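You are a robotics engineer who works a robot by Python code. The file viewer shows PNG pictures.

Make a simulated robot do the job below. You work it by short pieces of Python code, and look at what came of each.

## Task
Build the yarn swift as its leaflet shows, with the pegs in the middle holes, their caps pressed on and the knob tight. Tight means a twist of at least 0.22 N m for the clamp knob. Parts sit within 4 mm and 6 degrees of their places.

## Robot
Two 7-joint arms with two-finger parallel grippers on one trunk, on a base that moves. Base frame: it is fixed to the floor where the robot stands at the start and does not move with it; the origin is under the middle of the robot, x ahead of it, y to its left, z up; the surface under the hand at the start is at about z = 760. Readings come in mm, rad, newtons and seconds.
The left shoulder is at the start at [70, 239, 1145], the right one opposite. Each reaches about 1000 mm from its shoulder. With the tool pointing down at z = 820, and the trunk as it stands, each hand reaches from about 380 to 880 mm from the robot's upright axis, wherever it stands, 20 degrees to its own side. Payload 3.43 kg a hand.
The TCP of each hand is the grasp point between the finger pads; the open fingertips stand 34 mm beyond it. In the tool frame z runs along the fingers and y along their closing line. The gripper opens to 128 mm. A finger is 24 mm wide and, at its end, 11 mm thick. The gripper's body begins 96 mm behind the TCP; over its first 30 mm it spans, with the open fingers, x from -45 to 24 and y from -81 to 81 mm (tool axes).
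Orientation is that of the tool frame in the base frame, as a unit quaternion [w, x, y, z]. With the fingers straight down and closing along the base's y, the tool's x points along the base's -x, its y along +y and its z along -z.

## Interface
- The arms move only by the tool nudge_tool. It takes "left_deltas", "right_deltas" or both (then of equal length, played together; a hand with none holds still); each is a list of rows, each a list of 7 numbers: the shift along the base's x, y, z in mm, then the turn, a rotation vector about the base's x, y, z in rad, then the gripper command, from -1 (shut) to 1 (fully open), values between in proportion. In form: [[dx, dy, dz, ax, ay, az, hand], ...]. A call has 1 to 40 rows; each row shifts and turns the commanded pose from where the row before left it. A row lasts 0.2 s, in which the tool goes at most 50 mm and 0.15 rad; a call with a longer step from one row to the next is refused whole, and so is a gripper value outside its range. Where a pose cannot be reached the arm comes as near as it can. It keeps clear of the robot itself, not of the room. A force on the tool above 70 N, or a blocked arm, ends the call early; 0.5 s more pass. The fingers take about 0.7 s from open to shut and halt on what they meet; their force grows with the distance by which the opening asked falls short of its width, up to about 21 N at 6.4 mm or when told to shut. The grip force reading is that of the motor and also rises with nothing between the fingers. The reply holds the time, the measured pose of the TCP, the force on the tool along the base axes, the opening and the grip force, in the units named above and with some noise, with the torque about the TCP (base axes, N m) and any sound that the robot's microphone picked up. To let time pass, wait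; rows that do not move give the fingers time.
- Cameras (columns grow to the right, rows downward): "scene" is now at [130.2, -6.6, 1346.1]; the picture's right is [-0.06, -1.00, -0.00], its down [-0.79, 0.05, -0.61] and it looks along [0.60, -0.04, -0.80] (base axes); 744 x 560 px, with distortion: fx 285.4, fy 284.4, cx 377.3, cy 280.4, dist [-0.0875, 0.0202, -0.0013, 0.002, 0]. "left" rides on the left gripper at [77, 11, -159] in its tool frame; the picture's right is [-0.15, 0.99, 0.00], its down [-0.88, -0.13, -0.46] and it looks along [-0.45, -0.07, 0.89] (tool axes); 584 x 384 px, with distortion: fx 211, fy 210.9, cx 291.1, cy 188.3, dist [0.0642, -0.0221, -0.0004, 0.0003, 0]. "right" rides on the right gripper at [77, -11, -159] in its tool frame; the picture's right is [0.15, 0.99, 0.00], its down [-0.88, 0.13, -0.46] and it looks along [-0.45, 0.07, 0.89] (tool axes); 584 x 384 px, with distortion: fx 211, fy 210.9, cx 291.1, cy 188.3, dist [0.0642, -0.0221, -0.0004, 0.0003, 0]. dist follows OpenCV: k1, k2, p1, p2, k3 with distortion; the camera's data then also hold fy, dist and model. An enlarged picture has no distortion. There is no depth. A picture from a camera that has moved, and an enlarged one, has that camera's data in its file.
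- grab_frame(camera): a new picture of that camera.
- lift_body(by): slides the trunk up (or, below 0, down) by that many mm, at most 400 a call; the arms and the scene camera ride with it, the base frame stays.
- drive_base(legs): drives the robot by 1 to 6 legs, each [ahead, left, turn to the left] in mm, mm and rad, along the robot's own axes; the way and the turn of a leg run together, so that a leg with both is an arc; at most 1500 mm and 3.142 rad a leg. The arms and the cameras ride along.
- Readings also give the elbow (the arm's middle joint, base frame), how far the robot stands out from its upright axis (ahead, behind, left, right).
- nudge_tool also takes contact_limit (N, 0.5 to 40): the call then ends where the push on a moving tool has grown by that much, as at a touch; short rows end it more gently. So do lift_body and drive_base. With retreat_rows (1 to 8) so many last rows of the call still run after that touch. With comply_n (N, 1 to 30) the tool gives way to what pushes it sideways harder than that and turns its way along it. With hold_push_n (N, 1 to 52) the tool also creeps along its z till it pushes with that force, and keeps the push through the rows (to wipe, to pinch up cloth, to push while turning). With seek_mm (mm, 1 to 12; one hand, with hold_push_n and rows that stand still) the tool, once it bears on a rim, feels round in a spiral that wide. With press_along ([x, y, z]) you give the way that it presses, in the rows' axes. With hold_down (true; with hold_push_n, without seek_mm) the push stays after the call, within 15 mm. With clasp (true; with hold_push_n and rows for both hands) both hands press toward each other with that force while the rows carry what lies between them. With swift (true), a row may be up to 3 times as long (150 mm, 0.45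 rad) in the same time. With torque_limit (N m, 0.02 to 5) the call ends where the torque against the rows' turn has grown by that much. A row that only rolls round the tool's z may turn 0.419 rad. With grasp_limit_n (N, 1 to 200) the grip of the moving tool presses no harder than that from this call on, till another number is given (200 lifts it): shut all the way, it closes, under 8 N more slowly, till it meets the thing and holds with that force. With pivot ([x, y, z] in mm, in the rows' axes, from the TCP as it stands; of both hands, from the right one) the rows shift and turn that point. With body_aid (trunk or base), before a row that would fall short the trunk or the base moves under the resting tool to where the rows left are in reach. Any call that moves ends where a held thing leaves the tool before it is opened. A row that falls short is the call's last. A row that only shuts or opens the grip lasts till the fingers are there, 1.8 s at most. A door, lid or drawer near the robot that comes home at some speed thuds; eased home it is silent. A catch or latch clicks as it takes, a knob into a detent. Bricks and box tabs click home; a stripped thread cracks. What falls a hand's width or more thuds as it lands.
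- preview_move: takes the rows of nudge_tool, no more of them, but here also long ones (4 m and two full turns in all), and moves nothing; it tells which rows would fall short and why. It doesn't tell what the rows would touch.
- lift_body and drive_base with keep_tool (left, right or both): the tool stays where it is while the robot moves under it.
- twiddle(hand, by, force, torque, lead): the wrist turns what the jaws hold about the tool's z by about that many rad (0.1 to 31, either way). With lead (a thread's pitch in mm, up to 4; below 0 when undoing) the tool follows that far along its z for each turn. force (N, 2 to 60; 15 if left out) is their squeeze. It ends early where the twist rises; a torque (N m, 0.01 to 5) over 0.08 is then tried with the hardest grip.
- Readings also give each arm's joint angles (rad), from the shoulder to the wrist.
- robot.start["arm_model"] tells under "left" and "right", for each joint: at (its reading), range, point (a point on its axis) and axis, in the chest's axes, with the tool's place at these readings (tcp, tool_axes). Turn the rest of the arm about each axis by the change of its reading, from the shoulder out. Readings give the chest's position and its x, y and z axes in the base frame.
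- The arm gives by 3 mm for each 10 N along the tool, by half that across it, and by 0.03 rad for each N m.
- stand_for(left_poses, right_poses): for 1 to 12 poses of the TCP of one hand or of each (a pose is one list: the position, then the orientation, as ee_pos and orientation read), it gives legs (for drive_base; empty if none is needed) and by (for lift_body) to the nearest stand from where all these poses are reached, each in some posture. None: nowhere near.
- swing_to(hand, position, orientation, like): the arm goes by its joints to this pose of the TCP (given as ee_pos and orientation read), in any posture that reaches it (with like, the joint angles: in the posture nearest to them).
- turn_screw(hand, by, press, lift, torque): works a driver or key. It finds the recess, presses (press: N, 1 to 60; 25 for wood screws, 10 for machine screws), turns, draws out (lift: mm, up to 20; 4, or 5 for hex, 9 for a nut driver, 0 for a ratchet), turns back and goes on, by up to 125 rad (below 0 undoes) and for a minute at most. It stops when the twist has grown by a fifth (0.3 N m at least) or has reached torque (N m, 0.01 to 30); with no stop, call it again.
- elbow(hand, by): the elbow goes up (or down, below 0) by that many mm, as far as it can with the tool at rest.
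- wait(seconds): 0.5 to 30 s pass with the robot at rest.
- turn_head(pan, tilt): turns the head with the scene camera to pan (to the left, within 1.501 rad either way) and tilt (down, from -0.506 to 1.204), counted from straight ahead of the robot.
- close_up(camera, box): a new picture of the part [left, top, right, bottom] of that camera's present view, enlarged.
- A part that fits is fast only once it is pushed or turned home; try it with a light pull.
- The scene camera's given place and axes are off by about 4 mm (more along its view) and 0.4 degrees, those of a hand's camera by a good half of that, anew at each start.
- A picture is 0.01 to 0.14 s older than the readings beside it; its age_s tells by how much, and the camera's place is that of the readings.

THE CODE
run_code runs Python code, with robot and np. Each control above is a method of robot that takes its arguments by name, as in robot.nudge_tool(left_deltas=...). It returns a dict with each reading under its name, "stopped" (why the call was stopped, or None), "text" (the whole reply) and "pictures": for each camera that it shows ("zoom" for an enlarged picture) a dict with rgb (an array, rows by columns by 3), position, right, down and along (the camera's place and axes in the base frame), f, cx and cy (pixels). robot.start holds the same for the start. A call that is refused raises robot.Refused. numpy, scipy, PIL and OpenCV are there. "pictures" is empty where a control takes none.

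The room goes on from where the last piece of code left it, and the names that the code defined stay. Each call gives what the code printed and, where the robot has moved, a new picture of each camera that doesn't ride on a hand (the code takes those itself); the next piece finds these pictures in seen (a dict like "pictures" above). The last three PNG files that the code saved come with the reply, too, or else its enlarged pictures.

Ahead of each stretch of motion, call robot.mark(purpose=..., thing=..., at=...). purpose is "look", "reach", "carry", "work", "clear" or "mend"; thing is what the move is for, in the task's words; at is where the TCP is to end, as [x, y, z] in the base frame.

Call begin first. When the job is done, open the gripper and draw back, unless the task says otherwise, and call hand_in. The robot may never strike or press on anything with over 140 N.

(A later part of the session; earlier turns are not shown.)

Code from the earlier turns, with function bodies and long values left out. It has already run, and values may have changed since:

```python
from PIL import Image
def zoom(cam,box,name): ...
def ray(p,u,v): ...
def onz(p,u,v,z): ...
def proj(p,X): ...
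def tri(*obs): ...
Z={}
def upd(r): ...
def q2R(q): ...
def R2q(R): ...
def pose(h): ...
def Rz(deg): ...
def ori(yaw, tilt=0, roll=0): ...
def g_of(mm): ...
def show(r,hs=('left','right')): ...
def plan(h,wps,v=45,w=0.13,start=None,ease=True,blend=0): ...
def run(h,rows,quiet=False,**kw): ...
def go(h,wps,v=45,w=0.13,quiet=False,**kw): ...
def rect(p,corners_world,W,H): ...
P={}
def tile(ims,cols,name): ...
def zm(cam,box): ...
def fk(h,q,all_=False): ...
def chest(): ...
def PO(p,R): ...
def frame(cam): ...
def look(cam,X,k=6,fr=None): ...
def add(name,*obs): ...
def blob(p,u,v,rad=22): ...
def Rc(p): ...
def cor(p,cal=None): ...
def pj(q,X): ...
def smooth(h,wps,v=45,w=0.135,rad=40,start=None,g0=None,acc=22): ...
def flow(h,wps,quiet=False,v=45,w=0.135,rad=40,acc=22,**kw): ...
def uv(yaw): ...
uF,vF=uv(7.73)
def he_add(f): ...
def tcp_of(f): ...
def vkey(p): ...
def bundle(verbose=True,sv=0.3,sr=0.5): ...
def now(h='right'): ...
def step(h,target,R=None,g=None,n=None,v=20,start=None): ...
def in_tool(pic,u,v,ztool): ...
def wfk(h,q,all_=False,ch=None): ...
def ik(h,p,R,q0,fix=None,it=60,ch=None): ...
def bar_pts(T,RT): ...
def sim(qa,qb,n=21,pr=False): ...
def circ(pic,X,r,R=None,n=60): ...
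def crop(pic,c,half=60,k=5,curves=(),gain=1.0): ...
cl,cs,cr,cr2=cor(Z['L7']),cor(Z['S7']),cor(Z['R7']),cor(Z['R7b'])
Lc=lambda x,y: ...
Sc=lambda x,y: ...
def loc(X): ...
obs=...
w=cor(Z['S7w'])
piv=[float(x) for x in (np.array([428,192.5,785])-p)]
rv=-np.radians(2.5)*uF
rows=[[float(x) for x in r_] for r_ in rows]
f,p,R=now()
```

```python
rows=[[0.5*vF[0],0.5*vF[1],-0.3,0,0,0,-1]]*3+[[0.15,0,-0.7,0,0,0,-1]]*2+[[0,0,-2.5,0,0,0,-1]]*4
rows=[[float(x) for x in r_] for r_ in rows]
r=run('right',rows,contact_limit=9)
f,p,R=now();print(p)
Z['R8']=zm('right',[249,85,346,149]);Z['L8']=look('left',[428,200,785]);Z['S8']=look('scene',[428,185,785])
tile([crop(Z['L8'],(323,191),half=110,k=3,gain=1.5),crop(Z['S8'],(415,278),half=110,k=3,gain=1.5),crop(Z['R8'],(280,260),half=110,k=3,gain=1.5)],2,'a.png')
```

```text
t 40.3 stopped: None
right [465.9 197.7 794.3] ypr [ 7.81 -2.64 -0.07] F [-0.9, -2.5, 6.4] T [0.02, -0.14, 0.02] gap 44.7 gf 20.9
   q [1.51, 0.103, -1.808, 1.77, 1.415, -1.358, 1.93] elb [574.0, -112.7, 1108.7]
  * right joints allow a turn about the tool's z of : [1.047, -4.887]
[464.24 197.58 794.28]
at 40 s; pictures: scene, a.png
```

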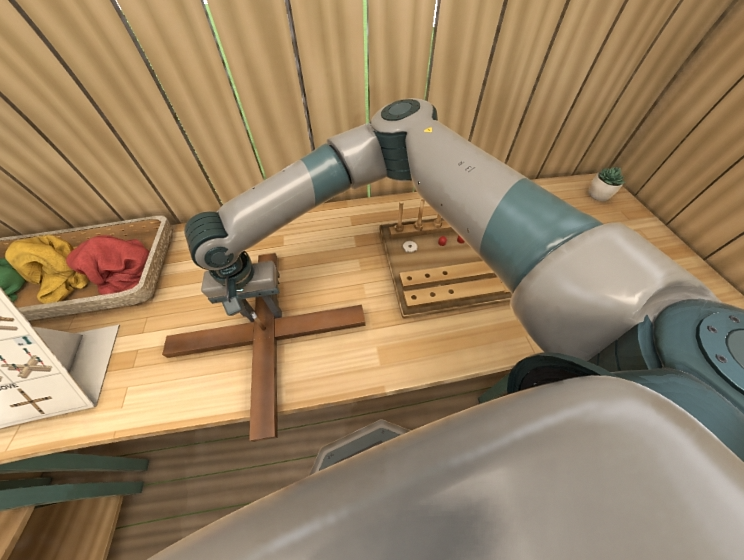

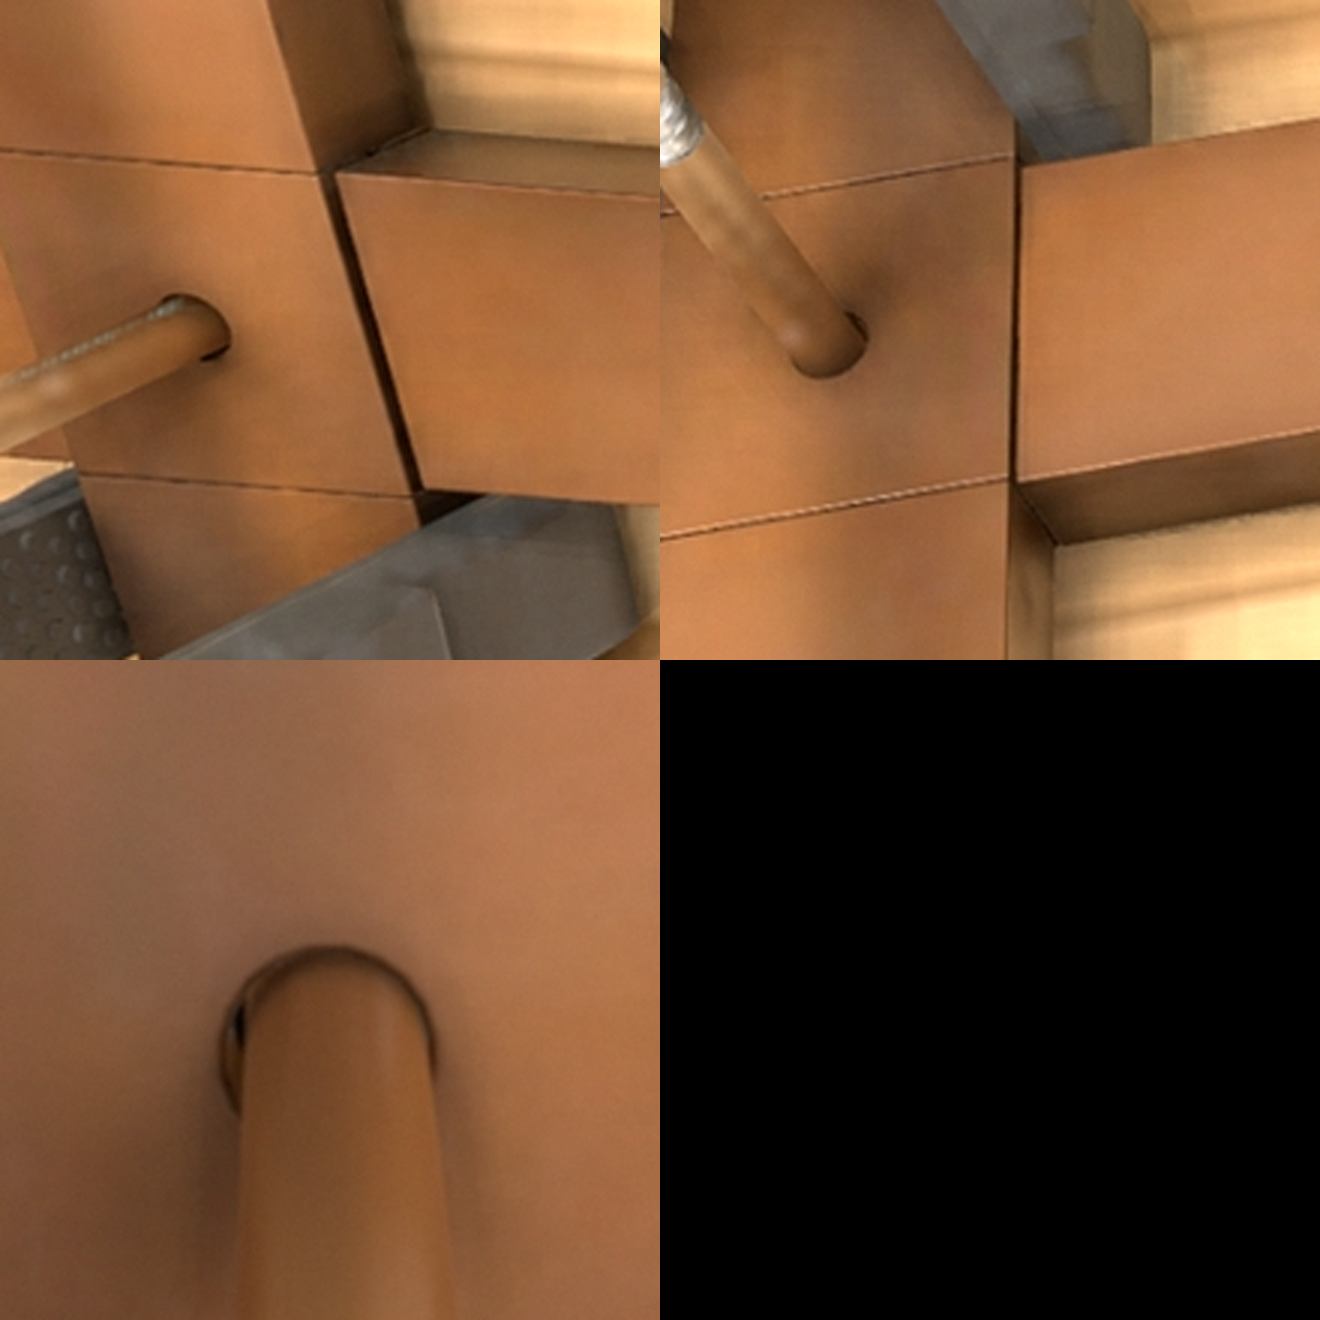

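```python
robot.mark(purpose='clear',thing='cross foot',at=[466,197,900])
r=run('right',[[0,0,1,0,0,0,g_of(60)],[0,0,0,0,0,0,g_of(62)]],quiet=True)
p,R=pose('right');Sp=P['spacer'].copy();print(Sp,onz(cor(Z['R2c']),78,490-385,Sp[2])-Sp,onz(cor(Z['S2b']),1329-744,225,Sp[2])-Sp)
robot.mark(purpose='reach',thing='spacer',at=[Sp[0],Sp[1],803])
r=flow('right',[(p+[0,0,115],ori(7.7),g_of(66)),([Sp[0]-25,Sp[1]+30,915],ori(7.7),g_of(66)),([Sp[0],Sp[1],850],ori(7.7),g_of(66))],rad=35,v=48)
f,p,R=now();print(p)
Z['R9']=look('right',Sp,3);Z['R9a']=look('right',Sp);Z['L9']=look('left',[428,192,810]);Z['S9']=look('scene',[428,192,810])
tile([Z['R9']['rgb'],Z['R9a']['rgb'],Z['L9']['rgb'],Z['S9']['rgb']],2,'a.png');print(pj(cor(Z['R9a']),Sp))
```

```text
[ 714.81 -579.42  792.  ] [  6.84 -20.91   0.  ] [ -6.19 -22.52   0.  ]
t 46.8 stopped: None
right [ 715.3 -580.4  847.3] ypr [7.8 0.  0. ] F [-0.5, 0.6, -0.4] T [-0.01, 0.01, 0.0] gap 65.9 gf 0.0
   q [1.485, 1.508, -1.655, 1.386, 1.597, -1.405, 0.11] elb [380.9, -629.1, 1141.5]
  * right joints allow a turn about the tool's z of : [2.793, -2.967]
[ 714.55 -579.75  846.57]
[283.92 187.42]
at 47 s; pictures: scene, a.png
```

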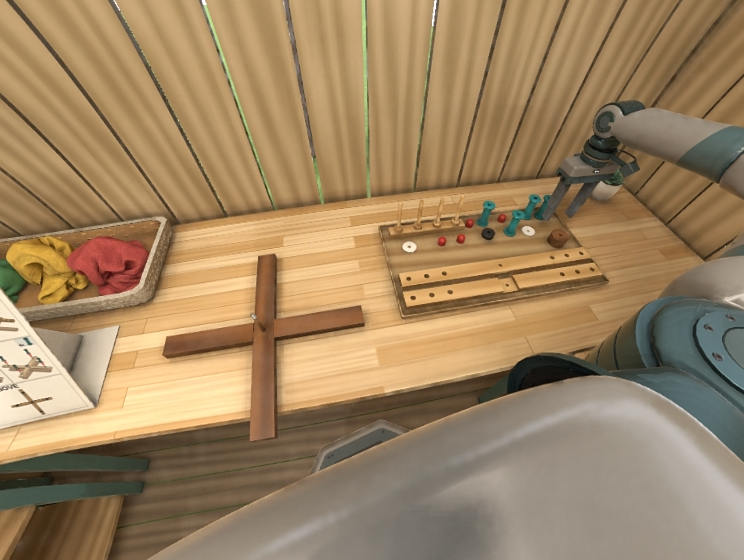

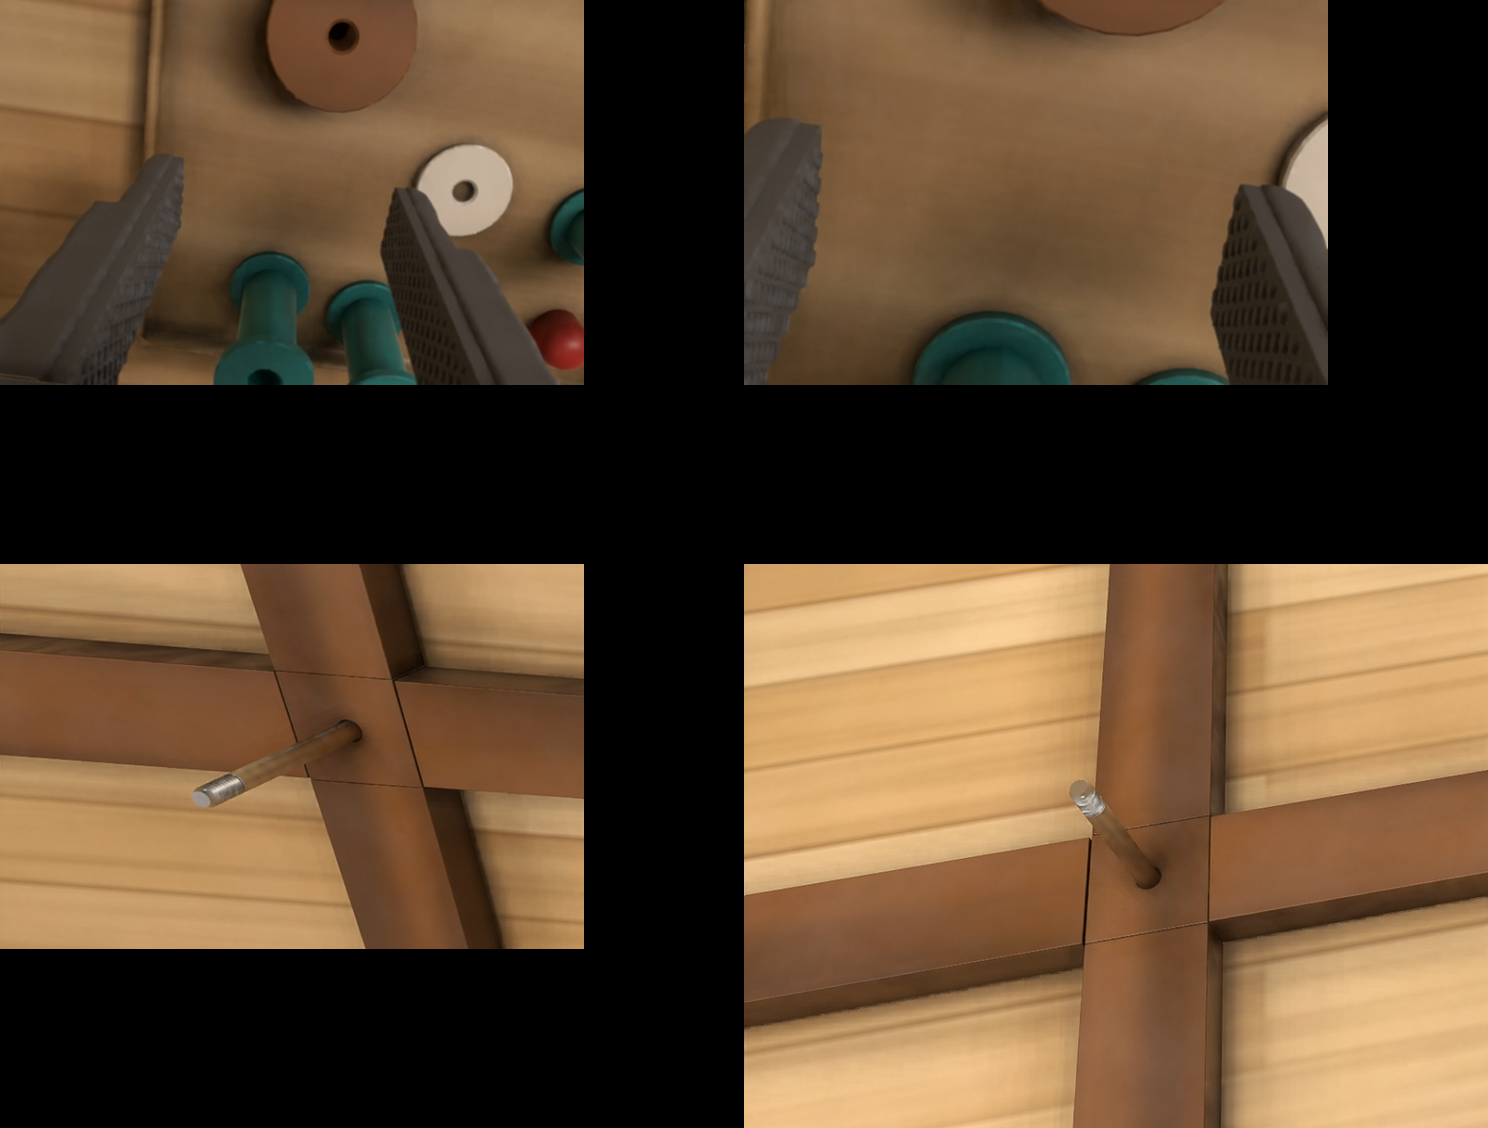

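```python
Z['R9b']=look('right',Sp+[-55,0,0]);Z['S9b']=look('scene',[680,-480,790]);Z['S9a']=look('scene',[660,-240,790]);Z['R9w']=zm('right',[100,0,480,250])
tile([Z['R9b']['rgb'],Z['R9w']['rgb'],Z['S9b']['rgb'],Z['S9a']['rgb']],2,'a.png')
for k in('w2','knob','sp1','sp2','sp3','sp4','hu','u_R3'): print(k,pj(cor(Z['S9b']),P[k]))
for k in('w1','knob','u_L3'): print(k,pj(cor(Z['S9a']),P[k])+[744,564])
print(pj(cor(Z['R9']),P['w2']))
```

```text
w2 [381.91 272.22]
knob [150.2  283.21]
sp1 [155.36 126.33]
sp2 [325.1  178.34]
sp3 [425.54  83.65]
sp4 [514.59  83.37]
hu [215.26 470.83]
u_R3 [700.57 399.58]
w1 [920.36 882.59]
knob [1394.75  792.73]
u_L3 [ 915.96 1071.35]
[467.19 194.82]
at 47 s; pictures: a.png
```

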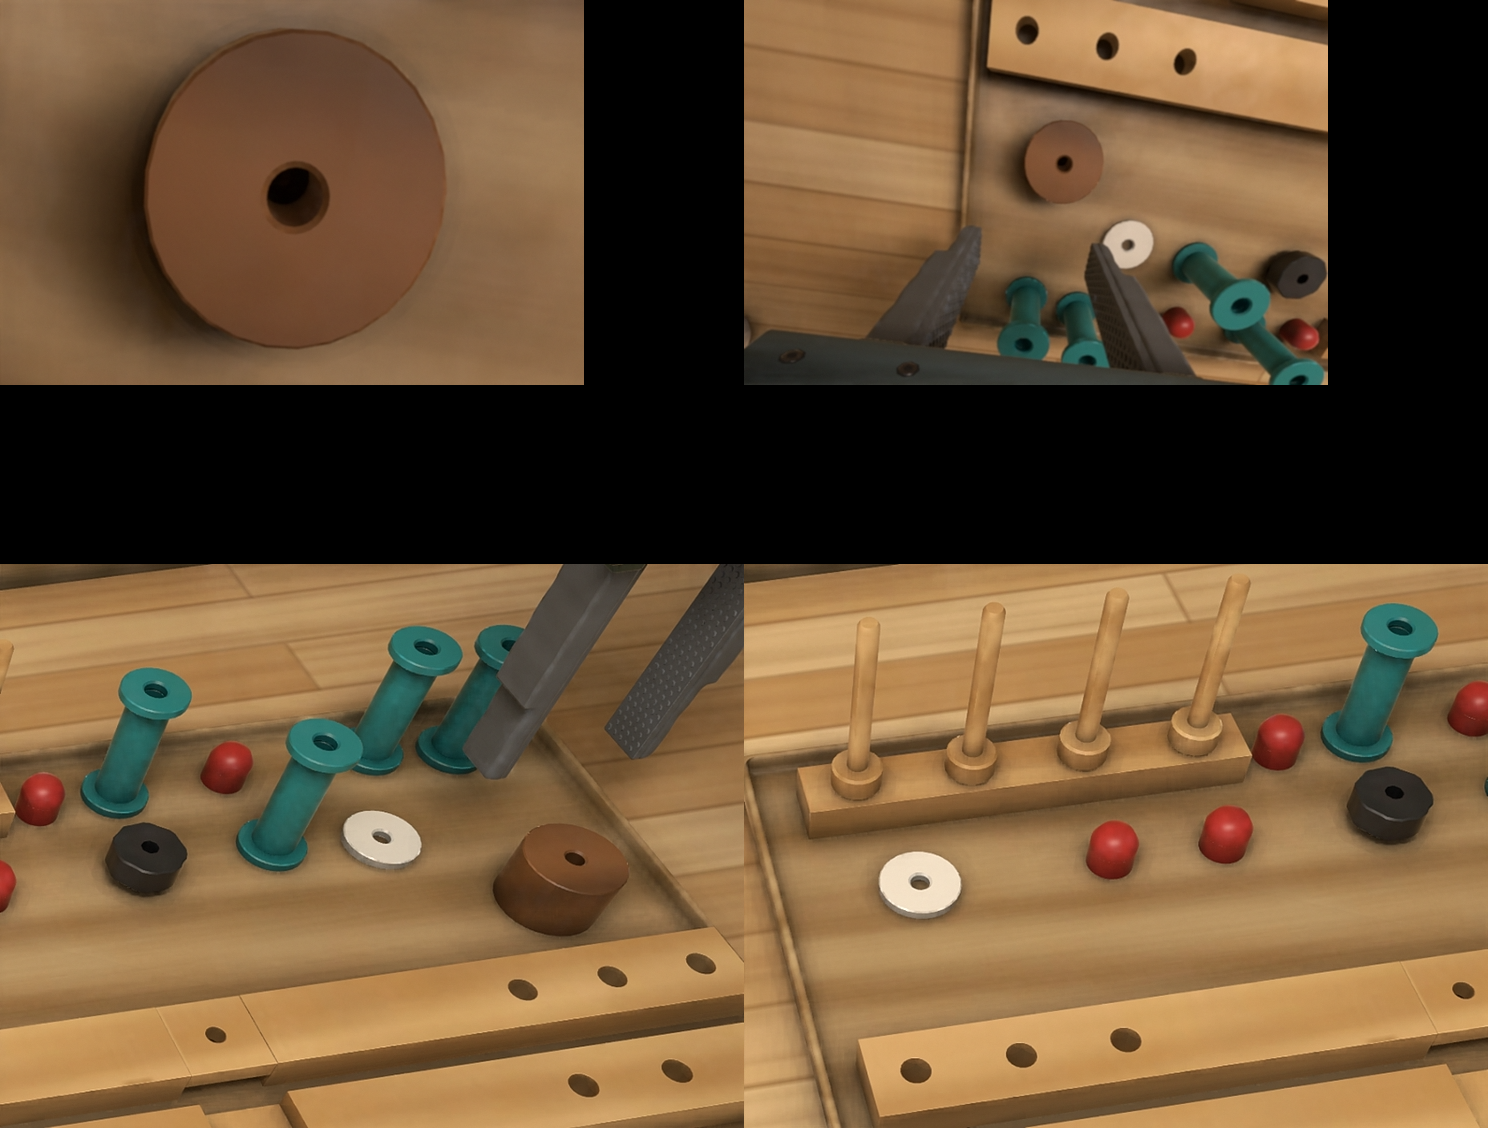

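```python
X,e=tri((cor(Z['R9b']),297,196),(cor(Z['S9b']),574.5,294));print(X,e)
Sp=onz(cor(Z['R9b']),297,196,792);print(Sp,np.linalg.norm(onz(cor(Z['R9b']),446,190,791.5)-onz(cor(Z['R9b']),145,190,791.5)))
print('bolt',tri((cor(Z['L9']),201.5,800-564),(cor(Z['S9']),1080-744,790-564)))
G=np.array([Sp[0],Sp[1],802.])
robot.mark(purpose='reach',thing='spacer',at=G.tolist())
rows=smooth('right',[([G[0]+2,G[1],838],ori(7.7),g_of(66)),(G,ori(7.7),g_of(66))],v=25,rad=12,acc=12,start=(p,R))
r=run('right',rows)
f,p,R=now();print(p);pic=zm('right',[190,90,390,221.5]);Image.fromarray(pic['rgb']).save('a.png')
```

```text
[ 661.94 -576.17  792.03] [0.68, 0.68]
[ 661.41 -576.6   792.  ] 47.54352033461691
bolt (array([427.5 , 192.5 , 850.88]), [0.05, 0.05])
t 48.4 stopped: None
right [ 660.4 -577.9  802.5] ypr [7.8  0.11 0.01] F [0.4, 0.5, -0.1] T [0.03, 0.02, -0.01] gap 65.9 gf 0.0
   q [1.395, 1.607, -1.696, 1.564, 1.58, -1.269, 0.188] elb [345.6, -647.3, 1138.5]
  * right joints allow a turn about the tool's z of : [2.793, -3.142]
[ 661.36 -576.49  802.64]
at 48 s; pictures: scene, a.png
```

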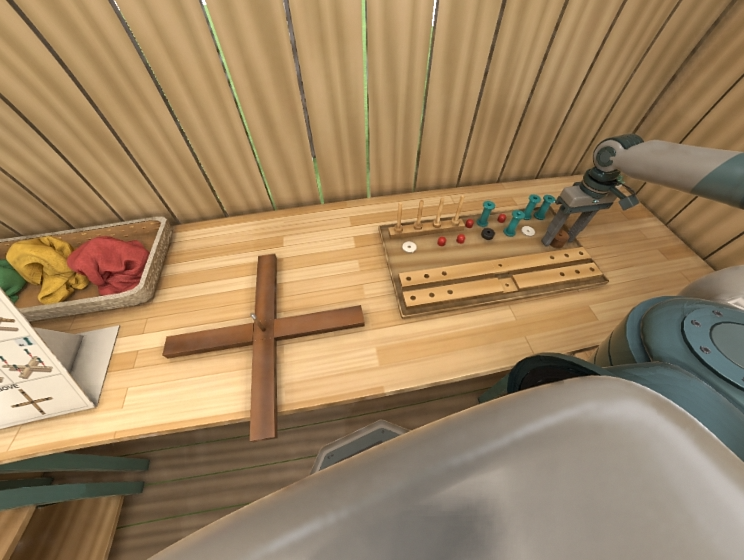

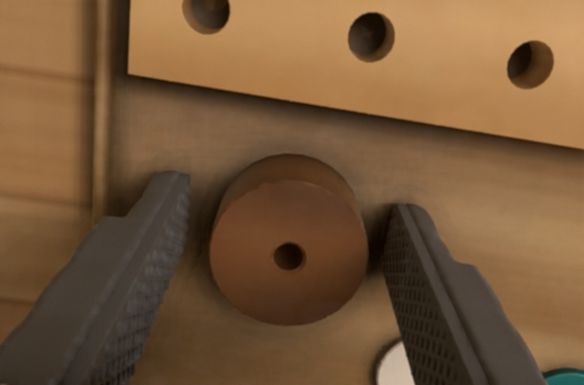

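```python
r=run('right',[[0,0,0,0,0,0,-1]],quiet=True);print(r['right_finger_gap'])
BOX=[240,150,337,214]
pic=zm('right',BOX);he_add(pic);p,R=tcp_of(pic)
B=np.array([427.6,192.3,851.4])
robot.mark(purpose='carry',thing='spacer',at=[B[0],B[1],821])
r=flow('right',[(p+[-5,10,70],None,-1),([B[0]+15,B[1]-50,920],ori(7.7),-1),([B[0],B[1],899],ori(7.7),-1)],rad=35,v=48,acc=16)
Z['R10']=zm('right',BOX);Z['R10w']=zm('right',[190,70,390,201.5]);Z['L10']=look('left',B);Z['S10']=look('scene',B)
tile([Z['R10']['rgb'],Z['R10w']['rgb'],Z['L10']['rgb'],Z['S10']['rgb']],2,'a.png');Image.fromarray(pic['rgb']).save('b.png');print(p,tcp_of(Z['R10'])[0])
```

```text
47.1
t 54.8 stopped: None
right [429.9 192.8 898.8] ypr [ 7.57 -0.11 -0.01] F [0.3, 0.0, -1.1] T [-0.02, 0.02, 0.0] gap 47.1 gf 20.9
   q [1.559, 0.11, -1.581, 1.876, 1.552, -1.562, 2.002] elb [578.8, -113.7, 1138.8]
  * right joints allow a turn about the tool's z of : [1.047, -4.887]
[ 660.42 -576.89  801.44] [428.53 191.59 897.71]
at 55 s; pictures: scene, a.png, b.png
```

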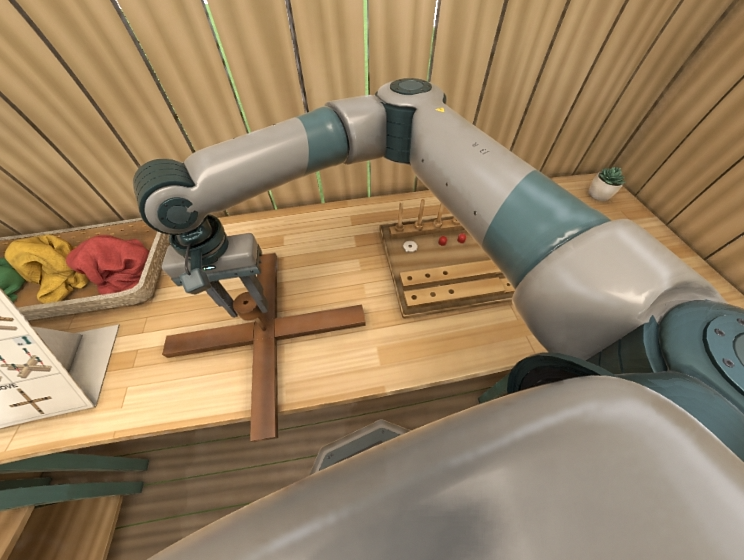

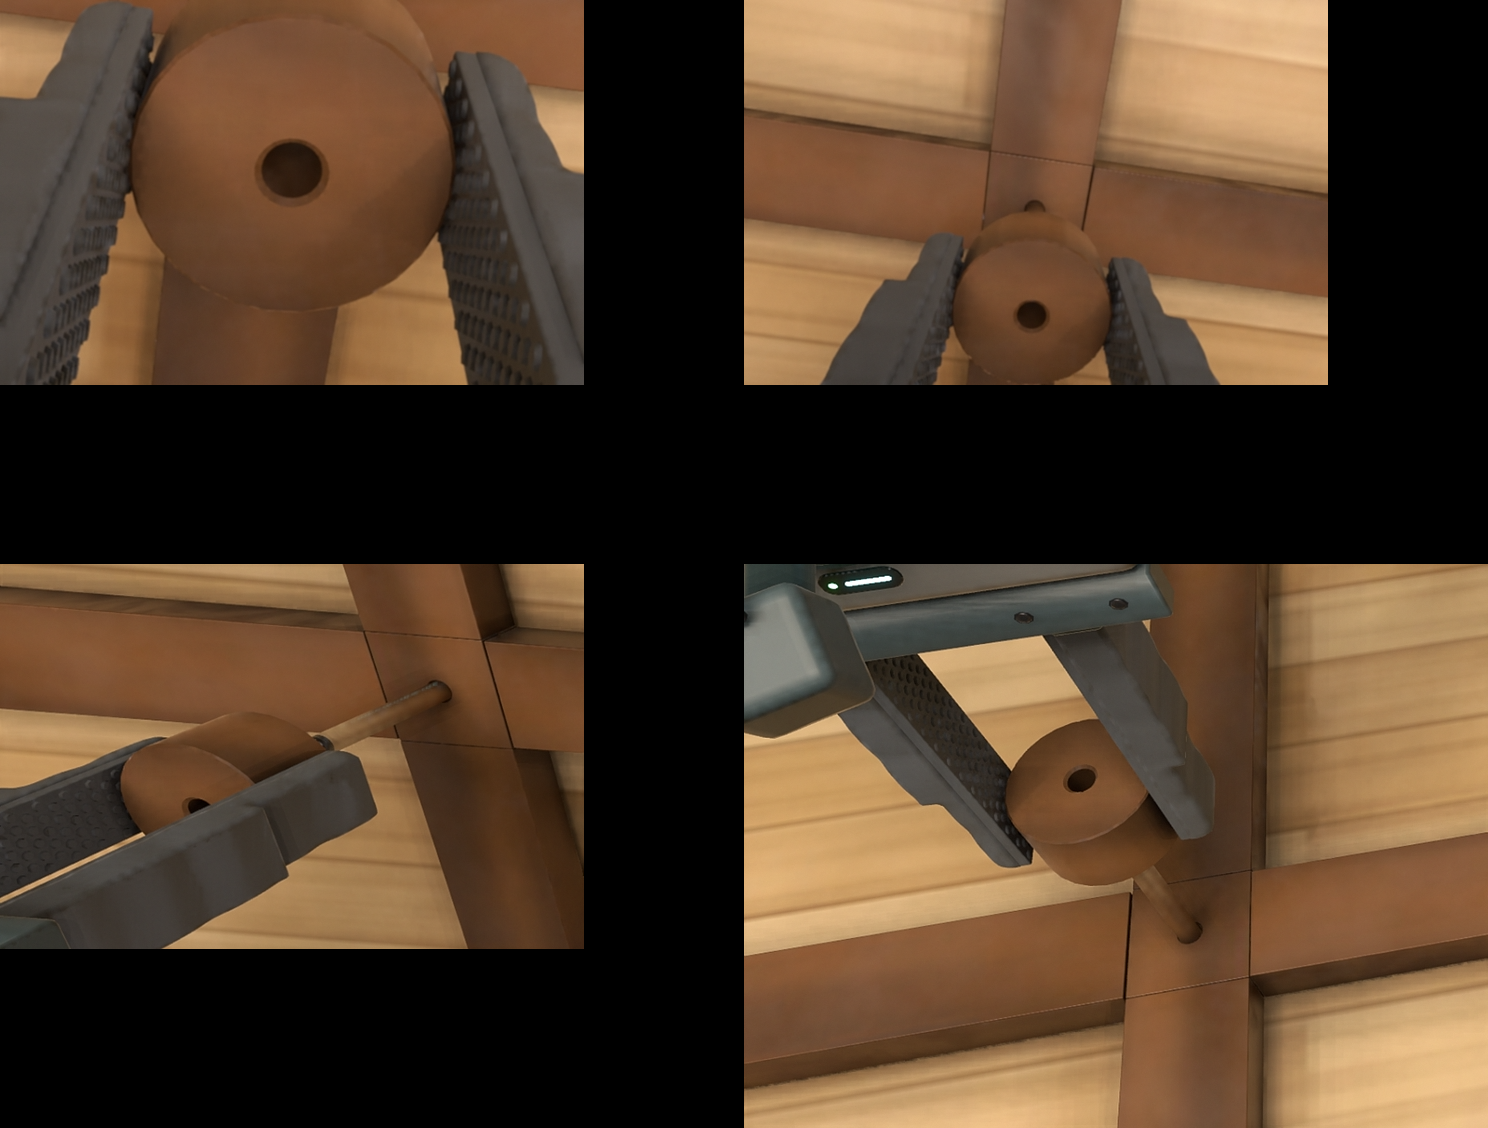

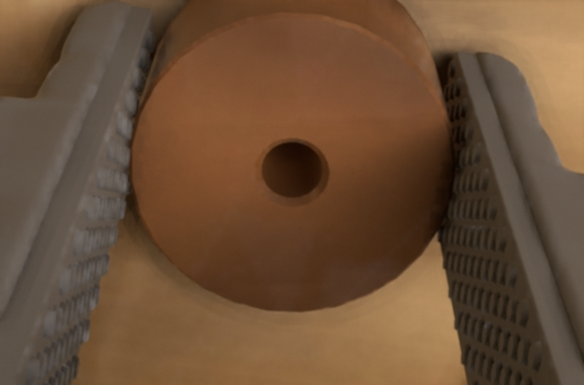

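```python
cr,cw_,cl,cs=cor(Z['R10']),cor(Z['R10w']),cor(Z['L10']),cor(Z['S10'])
p,R=tcp_of(Z['R10']);h=in_tool(Z['R10'],292,173,10.2);Hw=p+R.apply(h);print('tool',h,'world',Hw)
a,b=onz(cw_,991-744,151,780.4),onz(cw_,1093-744,165,780.4);print(a,b,np.linalg.norm(a-b));C0=(a+b)/2+22.8*vF;print('centre by seam',C0,'by rim',onz(cw_,1035-744,200,780.4)+4.7*vF)
print('tri spacer',tri((cs,1081-744,778-564),(cl,196,808-564),(cr,292,173)),tri((cs,1081-744,778-564),(cl,196,808-564)))
print('scene',onz(cs,1081-744,778-564,Hw[2]),onz(cs,1190-744,932-564,780.4))
print('left',onz(cl,196,808-564,Hw[2]),onz(cl,439,691-564,780.4))
print('base tri',tri((cs,1190-744,932-564),(cl,439,691-564)))
```

```text
tool [-1.82 -0.23 10.2 ] world [430.36 191.61 887.51]
[407.38 165.74 780.4 ] [400.94 209.6  780.4 ] 44.32531277970344
centre by seam [426.75 190.74 780.4 ] by rim [427.13 190.23 780.4 ]
tri spacer (array([430.05, 191.95, 888.88]), [1.2, 0.89, 0.55]) (array([430.13, 192.28, 889.02]), [1.01, 1.01])
scene [432.26 193.36 887.51] [427.97 192.04 780.4 ]
left [429.93 191.3  887.51] [427.16 192.4  780.4 ]
base tri (array([427.7 , 192.08, 780.13]), [0.36, 0.36])
at 55 s; pictures: none, as the robot has not moved
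```

```python
rows=[[-3.0,-0.5,-2,0,0,0,-1],[0,0,-3,0,0,0,-1]]+[[0,0,-5,0,0,0,-1]]*15
r=run('right',rows,contact_limit=7)
def views(X=None,name='a.png',box=[190,70,390,201.5]):
    X=[428,192,820] if X is None else X
    V={'r':zm('right',box),'l':look('left',X),'s':look('scene',X)};he_add(V['r'])
    out=np.zeros((768,584+744,3),np.uint8);out[:384,:584]=V['r']['rgb'][:384];out[384:,:584]=V['l']['rgb'][:384];out[:564,584:]=V['s']['rgb'][:564]
    Image.fromarray(out).save(name);print('tcp by cam',tcp_of(V['r'])[0]);return V
V=views()
```

```text
t 58.7 stopped: None
right [425.9 192.3 819.2] ypr [ 7.57 -0.11 -0.01] F [0.0, -1.0, 0.6] T [0.04, 0.02, 0.0] gap 47.1 gf 21.4
   q [1.443, 0.103, -1.67, 1.854, 1.414, -1.497, 1.998] elb [575.2, -110.6, 1086.0]
  * right joints allow a turn about the tool's z of : [1.047, -4.887]
tcp by cam [424.22 191.59 819.5 ]
at 59 s; pictures: scene, a.png
```

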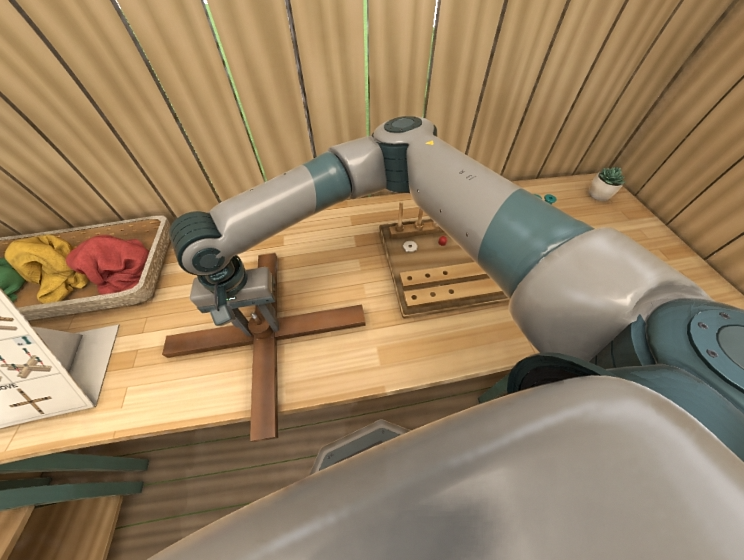

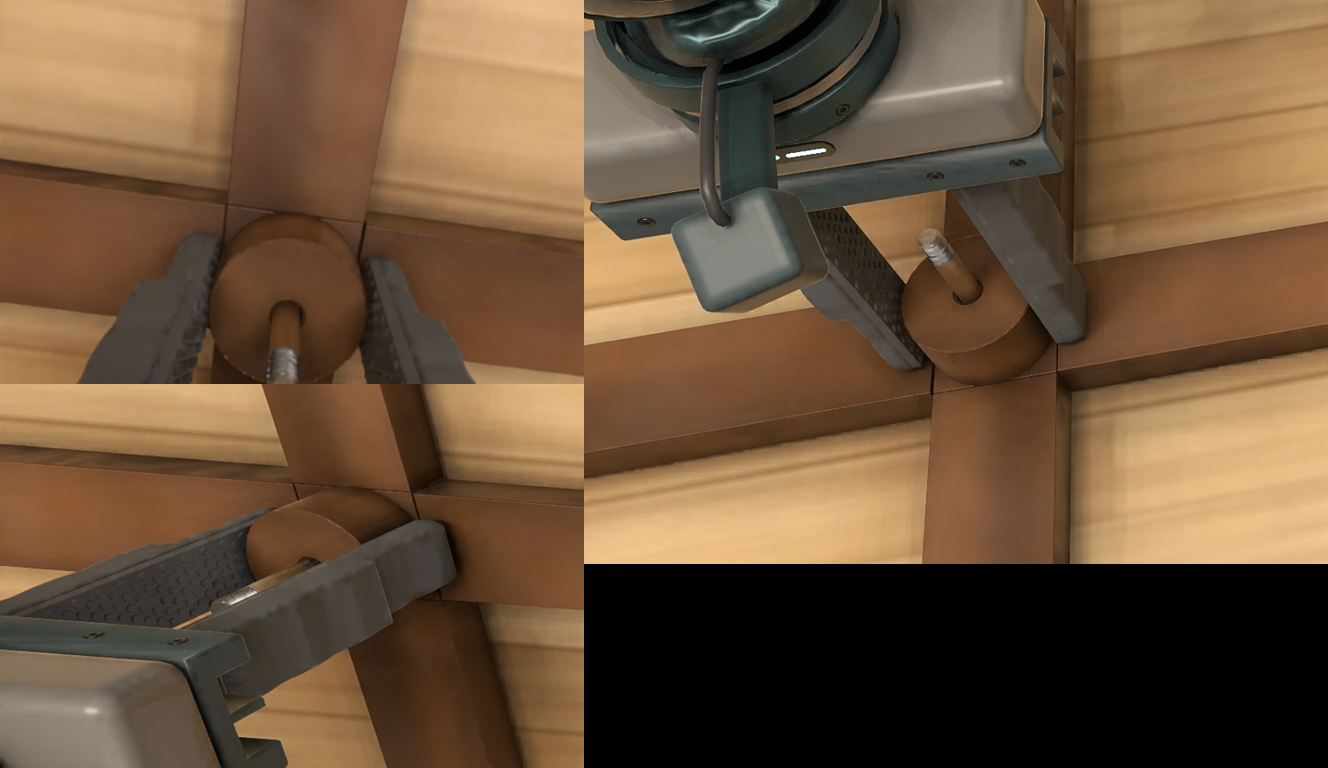

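```python
robot.mark(purpose='clear',thing='spacer',at=[426,192,900])
r=run('right',[[0,0,0,0,0,0,g_of(58)],[0,0,3,0,0,0,g_of(60)]],quiet=True)
p,R=pose('right');W1=P['w1'].copy()
robot.mark(purpose='reach',thing='first washer',at=[W1[0],W1[1],797])
r=flow('right',[(p+[0,0,95],ori(7.7),g_of(60)),([W1[0]-35,W1[1]+35,895],ori(7),g_of(50)),([W1[0],W1[1],825],ori(7),g_of(50))],rad=30,v=48,acc=18)
f,p,R=now();print(p)
Z['R11']=look('right',W1);Z['R11w']=zm('right',[150,70,430,254]);Z['L11']=look('left',[428,192,820]);Z['S11']=look('scene',[428,192,820])
tile([Z['R11']['rgb'],Z['R11w']['rgb'],Z['L11']['rgb'],Z['S11']['rgb']],2,'a.png');print(pj(cor(Z['R11']),W1))
```

```text
t 64.1 stopped: None
right [ 661.9 -158.2  822.2] ypr [7.34 0.21 0.24] F [0.0, 0.4, -1.2] T [0.01, 0.01, 0.0] gap 49.9 gf 0.1
   q [1.412, 0.977, -1.604, 1.897, 1.435, -1.438, 1.173] elb [543.2, -477.0, 1106.3]
  * right joints allow a turn about the tool's z of : [1.745, -4.189]
[ 662.49 -158.93  821.07]
[283.47 187.78]
at 64 s; pictures: scene, a.png
```

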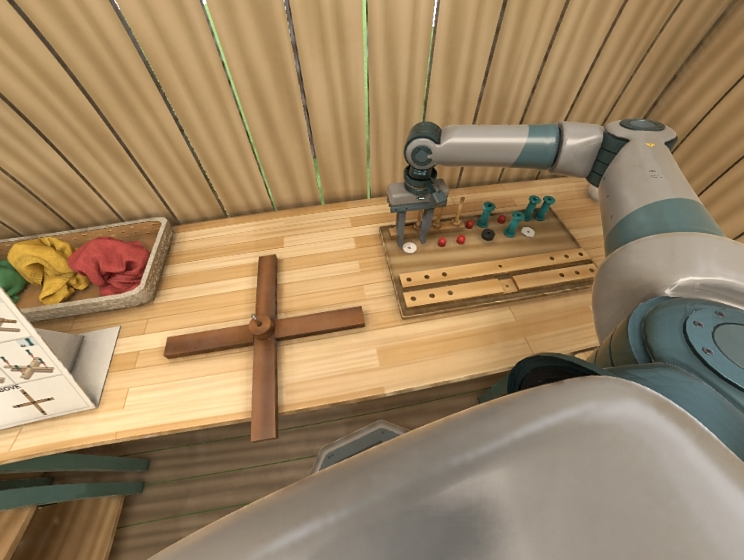

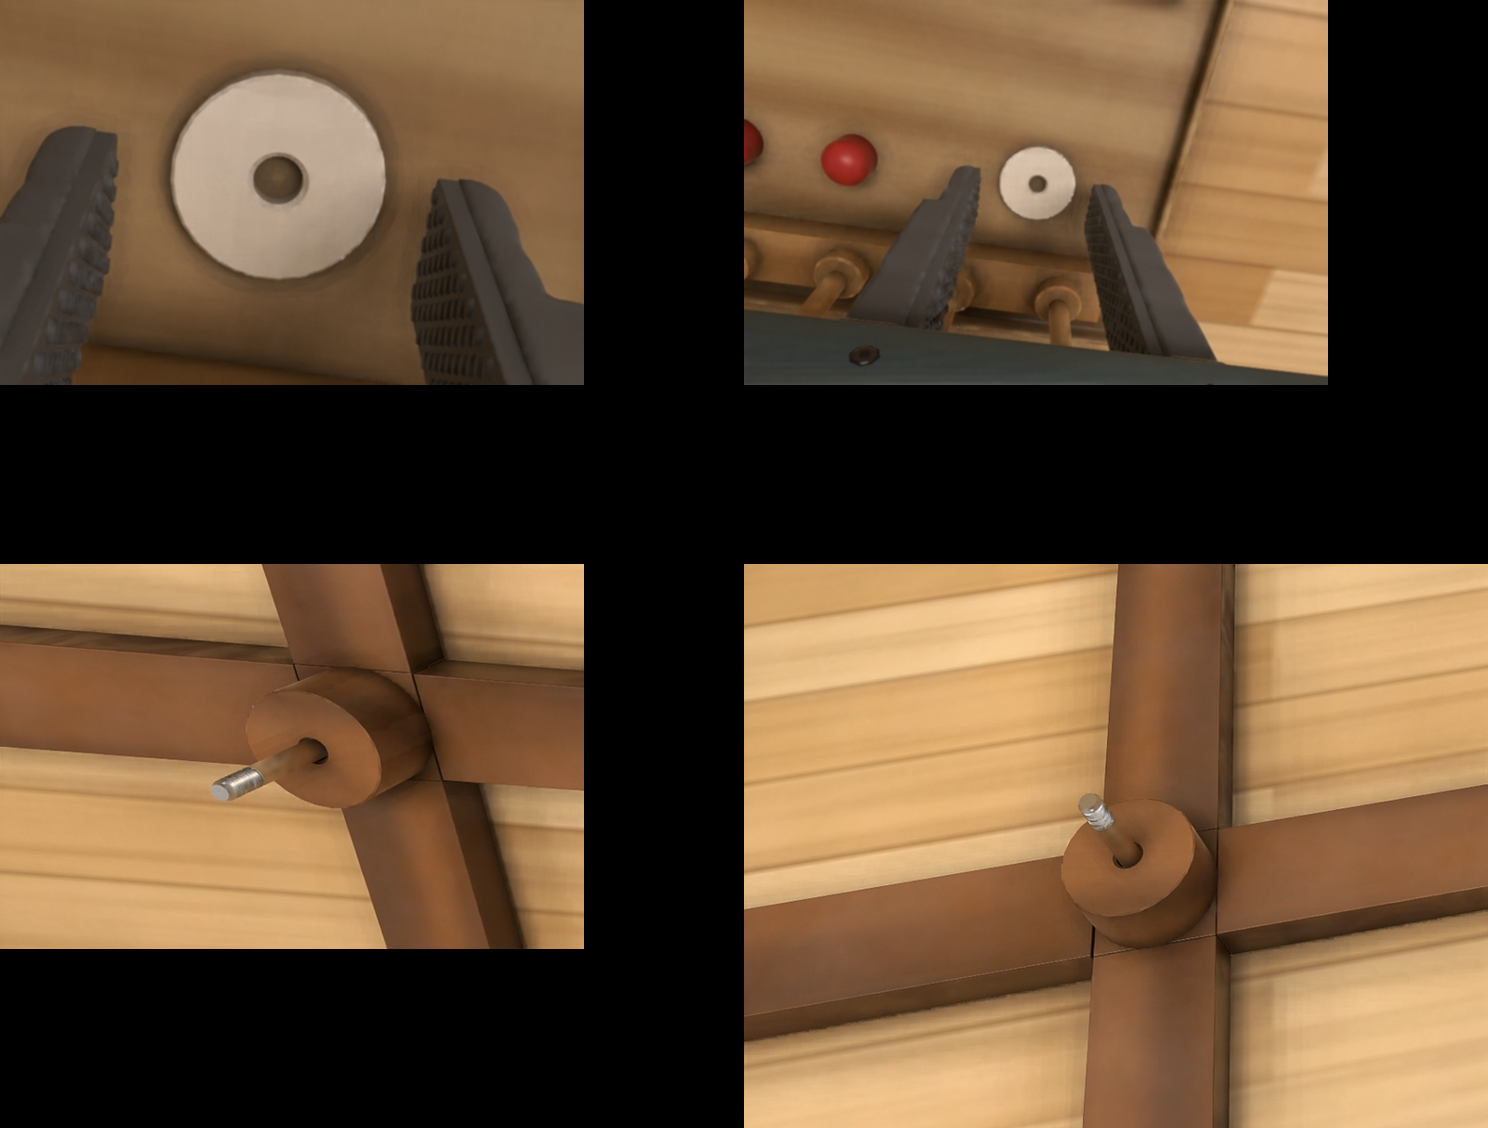

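```python
print('bolt',tri((cor(Z['L11']),220,791-564),(cor(Z['S11']),1090-744,802-564)),'spacer',tri((cor(Z['L11']),314,751-564),(cor(Z['S11']),1128-744,857-564)))
Ww=onz(cor(Z['R11']),280,180,766.5);print(Ww,np.linalg.norm(onz(cor(Z['R11']),172,177,766)-onz(cor(Z['R11']),385,177,766)))
d=Ww-p
rows=[[float(d[0]/2),float(d[1]/2),-5,-0.002,-0.002,0,g_of(48)]]*2+[[0,0,-5,0,0,0,g_of(48)]]*2+[[0,0,-2,0,0,0,g_of(48)]]*5
r=run('right',rows,contact_limit=3.5)
pic=zm('right',[240,135,337,199]);he_add(pic);print(tcp_of(pic)[0],in_tool(pic,292,192,30))
tile([pic['rgb'],look('scene',W1)['rgb']],2,'a.png')
```

```text
bolt (array([427.59, 192.08, 851.36]), [0.1, 0.1]) spacer (array([427.57, 193.21, 809.79]), [0.28, 0.28])
[ 660.87 -157.71  766.5 ] 37.50450797299755
t 66.3 stopped: stopped in row 8 (right hand): the force on the tool changed by as much as was asked; the commanded pose now lies on the row's line, as far along as the tool got
right [ 660.8 -156.8  799.9] ypr [ 7.45  0.03 -0.46] F [0.1, -0.4, 0.1] T [-0.01, 0.0, 0.0] gap 48.2 gf 0.0
   q [1.374, 0.963, -1.614, 1.89, 1.393, -1.415, 1.185] elb [541.8, -469.2, 1096.7]
  * right joints allow a turn about the tool's z of : [1.745, -4.189]
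  * stopped in row 8 (right hand) : the force on the tool changed by as much as was asked; the commanded pose now lies on the row's line, as far along as the tool got
[ 660.45 -155.93  799.08] [ 1.54 -0.96 30.  ]
at 66 s; pictures: scene, a.png
```

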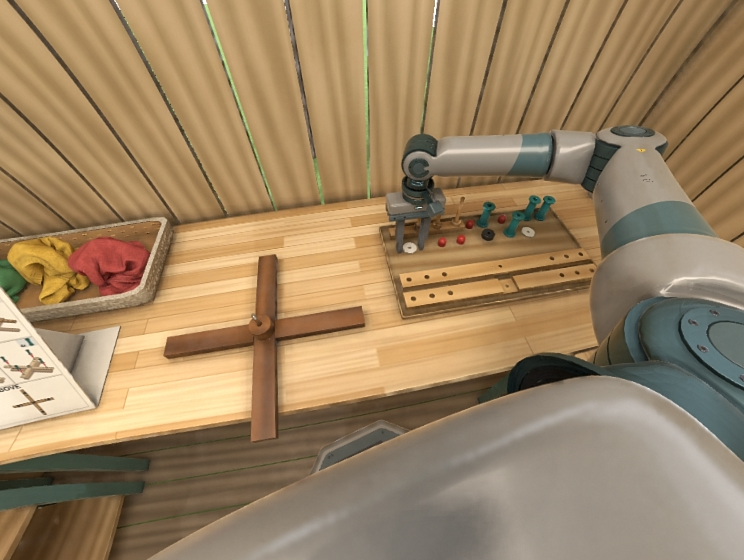

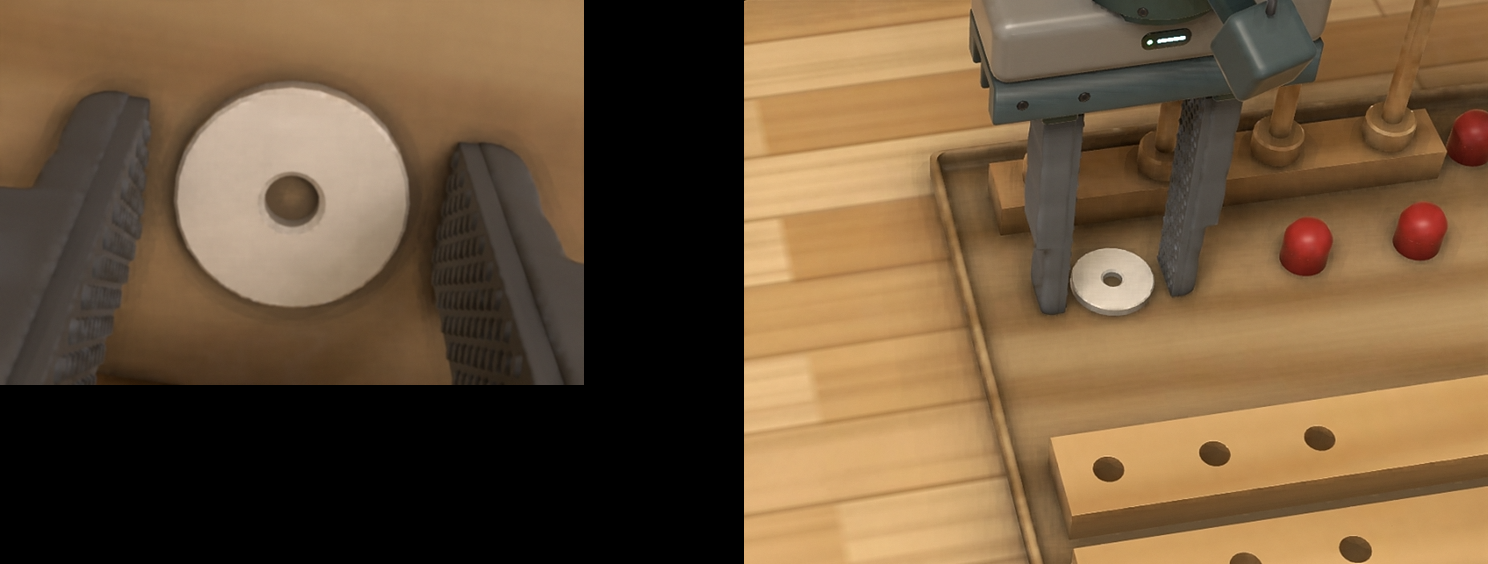

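```python
r=run('right',[[0,-0.5,-2.0,0.004,0,0,g_of(44)],[0,0,0,0,0,0,g_of(42)],[0,0,0,0,0,0,-1]])
pic=zm('right',[240,135,337,199]);he_add(pic);print(tcp_of(pic)[0])
tile([pic['rgb'],look('scene',W1)['rgb']],2,'a.png')
```

```text
t 67.7 stopped: None
right [ 660.7 -156.9  799.9] ypr [ 7.34 -0.34 -0.02] F [0.5, 0.2, 4.3] T [-0.02, 0.01, 0.04] gap 36.7 gf 20.7
   q [1.372, 0.969, -1.613, 1.894, 1.389, -1.407, 1.185] elb [541.0, -468.9, 1096.3]
  * left_mean force : [0.09, 0.05, -0.13]
  * right_mean force : [0.78, 0.3, 3.6]
  * right joints allow a turn about the tool's z of : [1.745, -4.189]
[ 660.98 -155.81  799.21]
at 68 s; pictures: scene, a.png
```

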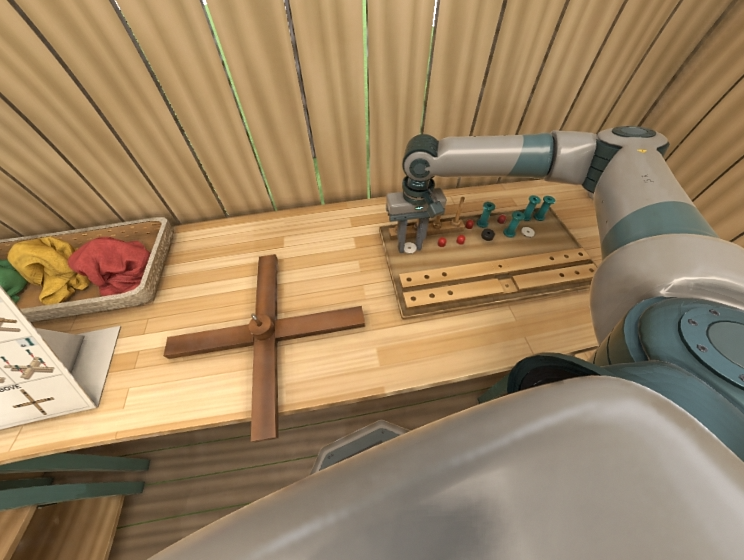

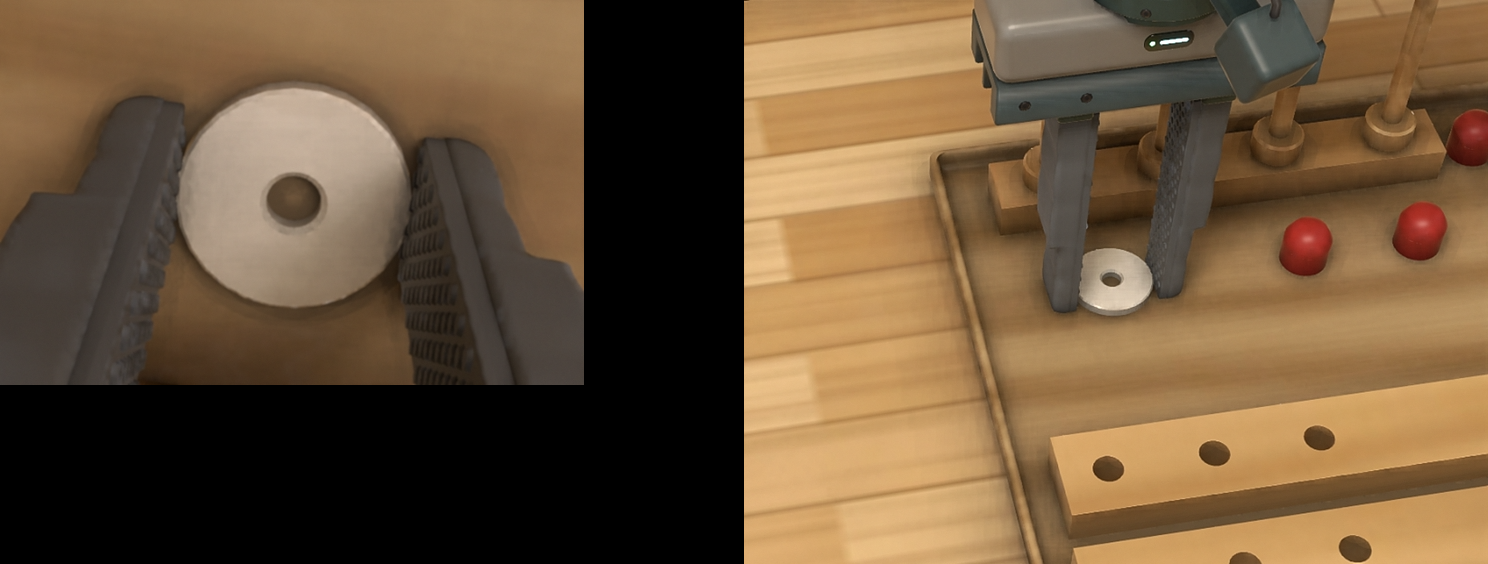

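```python
p,R=tcp_of(pic);h=in_tool(pic,295,202,32.3);print(h, np.linalg.norm(in_tool(pic,180,197,32.8)-in_tool(pic,410,197,32.8)))
B=np.array([427.6,192.1,851.4]);Rt=ori(7.7);T=B-Rt.apply([h[0],h[1],0])+[-1,0,0];T[2]=893
robot.mark(purpose='carry',thing='first washer',at=[T[0],T[1],846])
r=flow('right',[(p+[-8,8,55],None,-1),([T[0]+35,T[1]-50,912],Rt,-1),(T,Rt,-1)],rad=35,v=48,acc=16)
Z['R12']=zm('right',[240,135,337,199]);V=views([428,192,845],'b.png');Image.fromarray(Z['R12']['rgb']).save('a.png')
```

```text
[-0.99 -0.1  32.3 ] 36.99326987120443
t 71.4 stopped: None
right [425.7 192.  889.1] ypr [ 7.34  0.12 -0.11] F [-0.2, 0.3, 0.7] T [0.01, 0.01, -0.01] gap 36.7 gf 20.4
   q [1.489, 0.108, -1.555, 1.883, 1.492, -1.599, 2.014] elb [578.2, -112.6, 1121.6]
  * right joints allow a turn about the tool's z of : [1.047, -4.887]
tcp by cam [425.83 191.17 888.83]
at 71 s; pictures: scene, b.png, a.png
```

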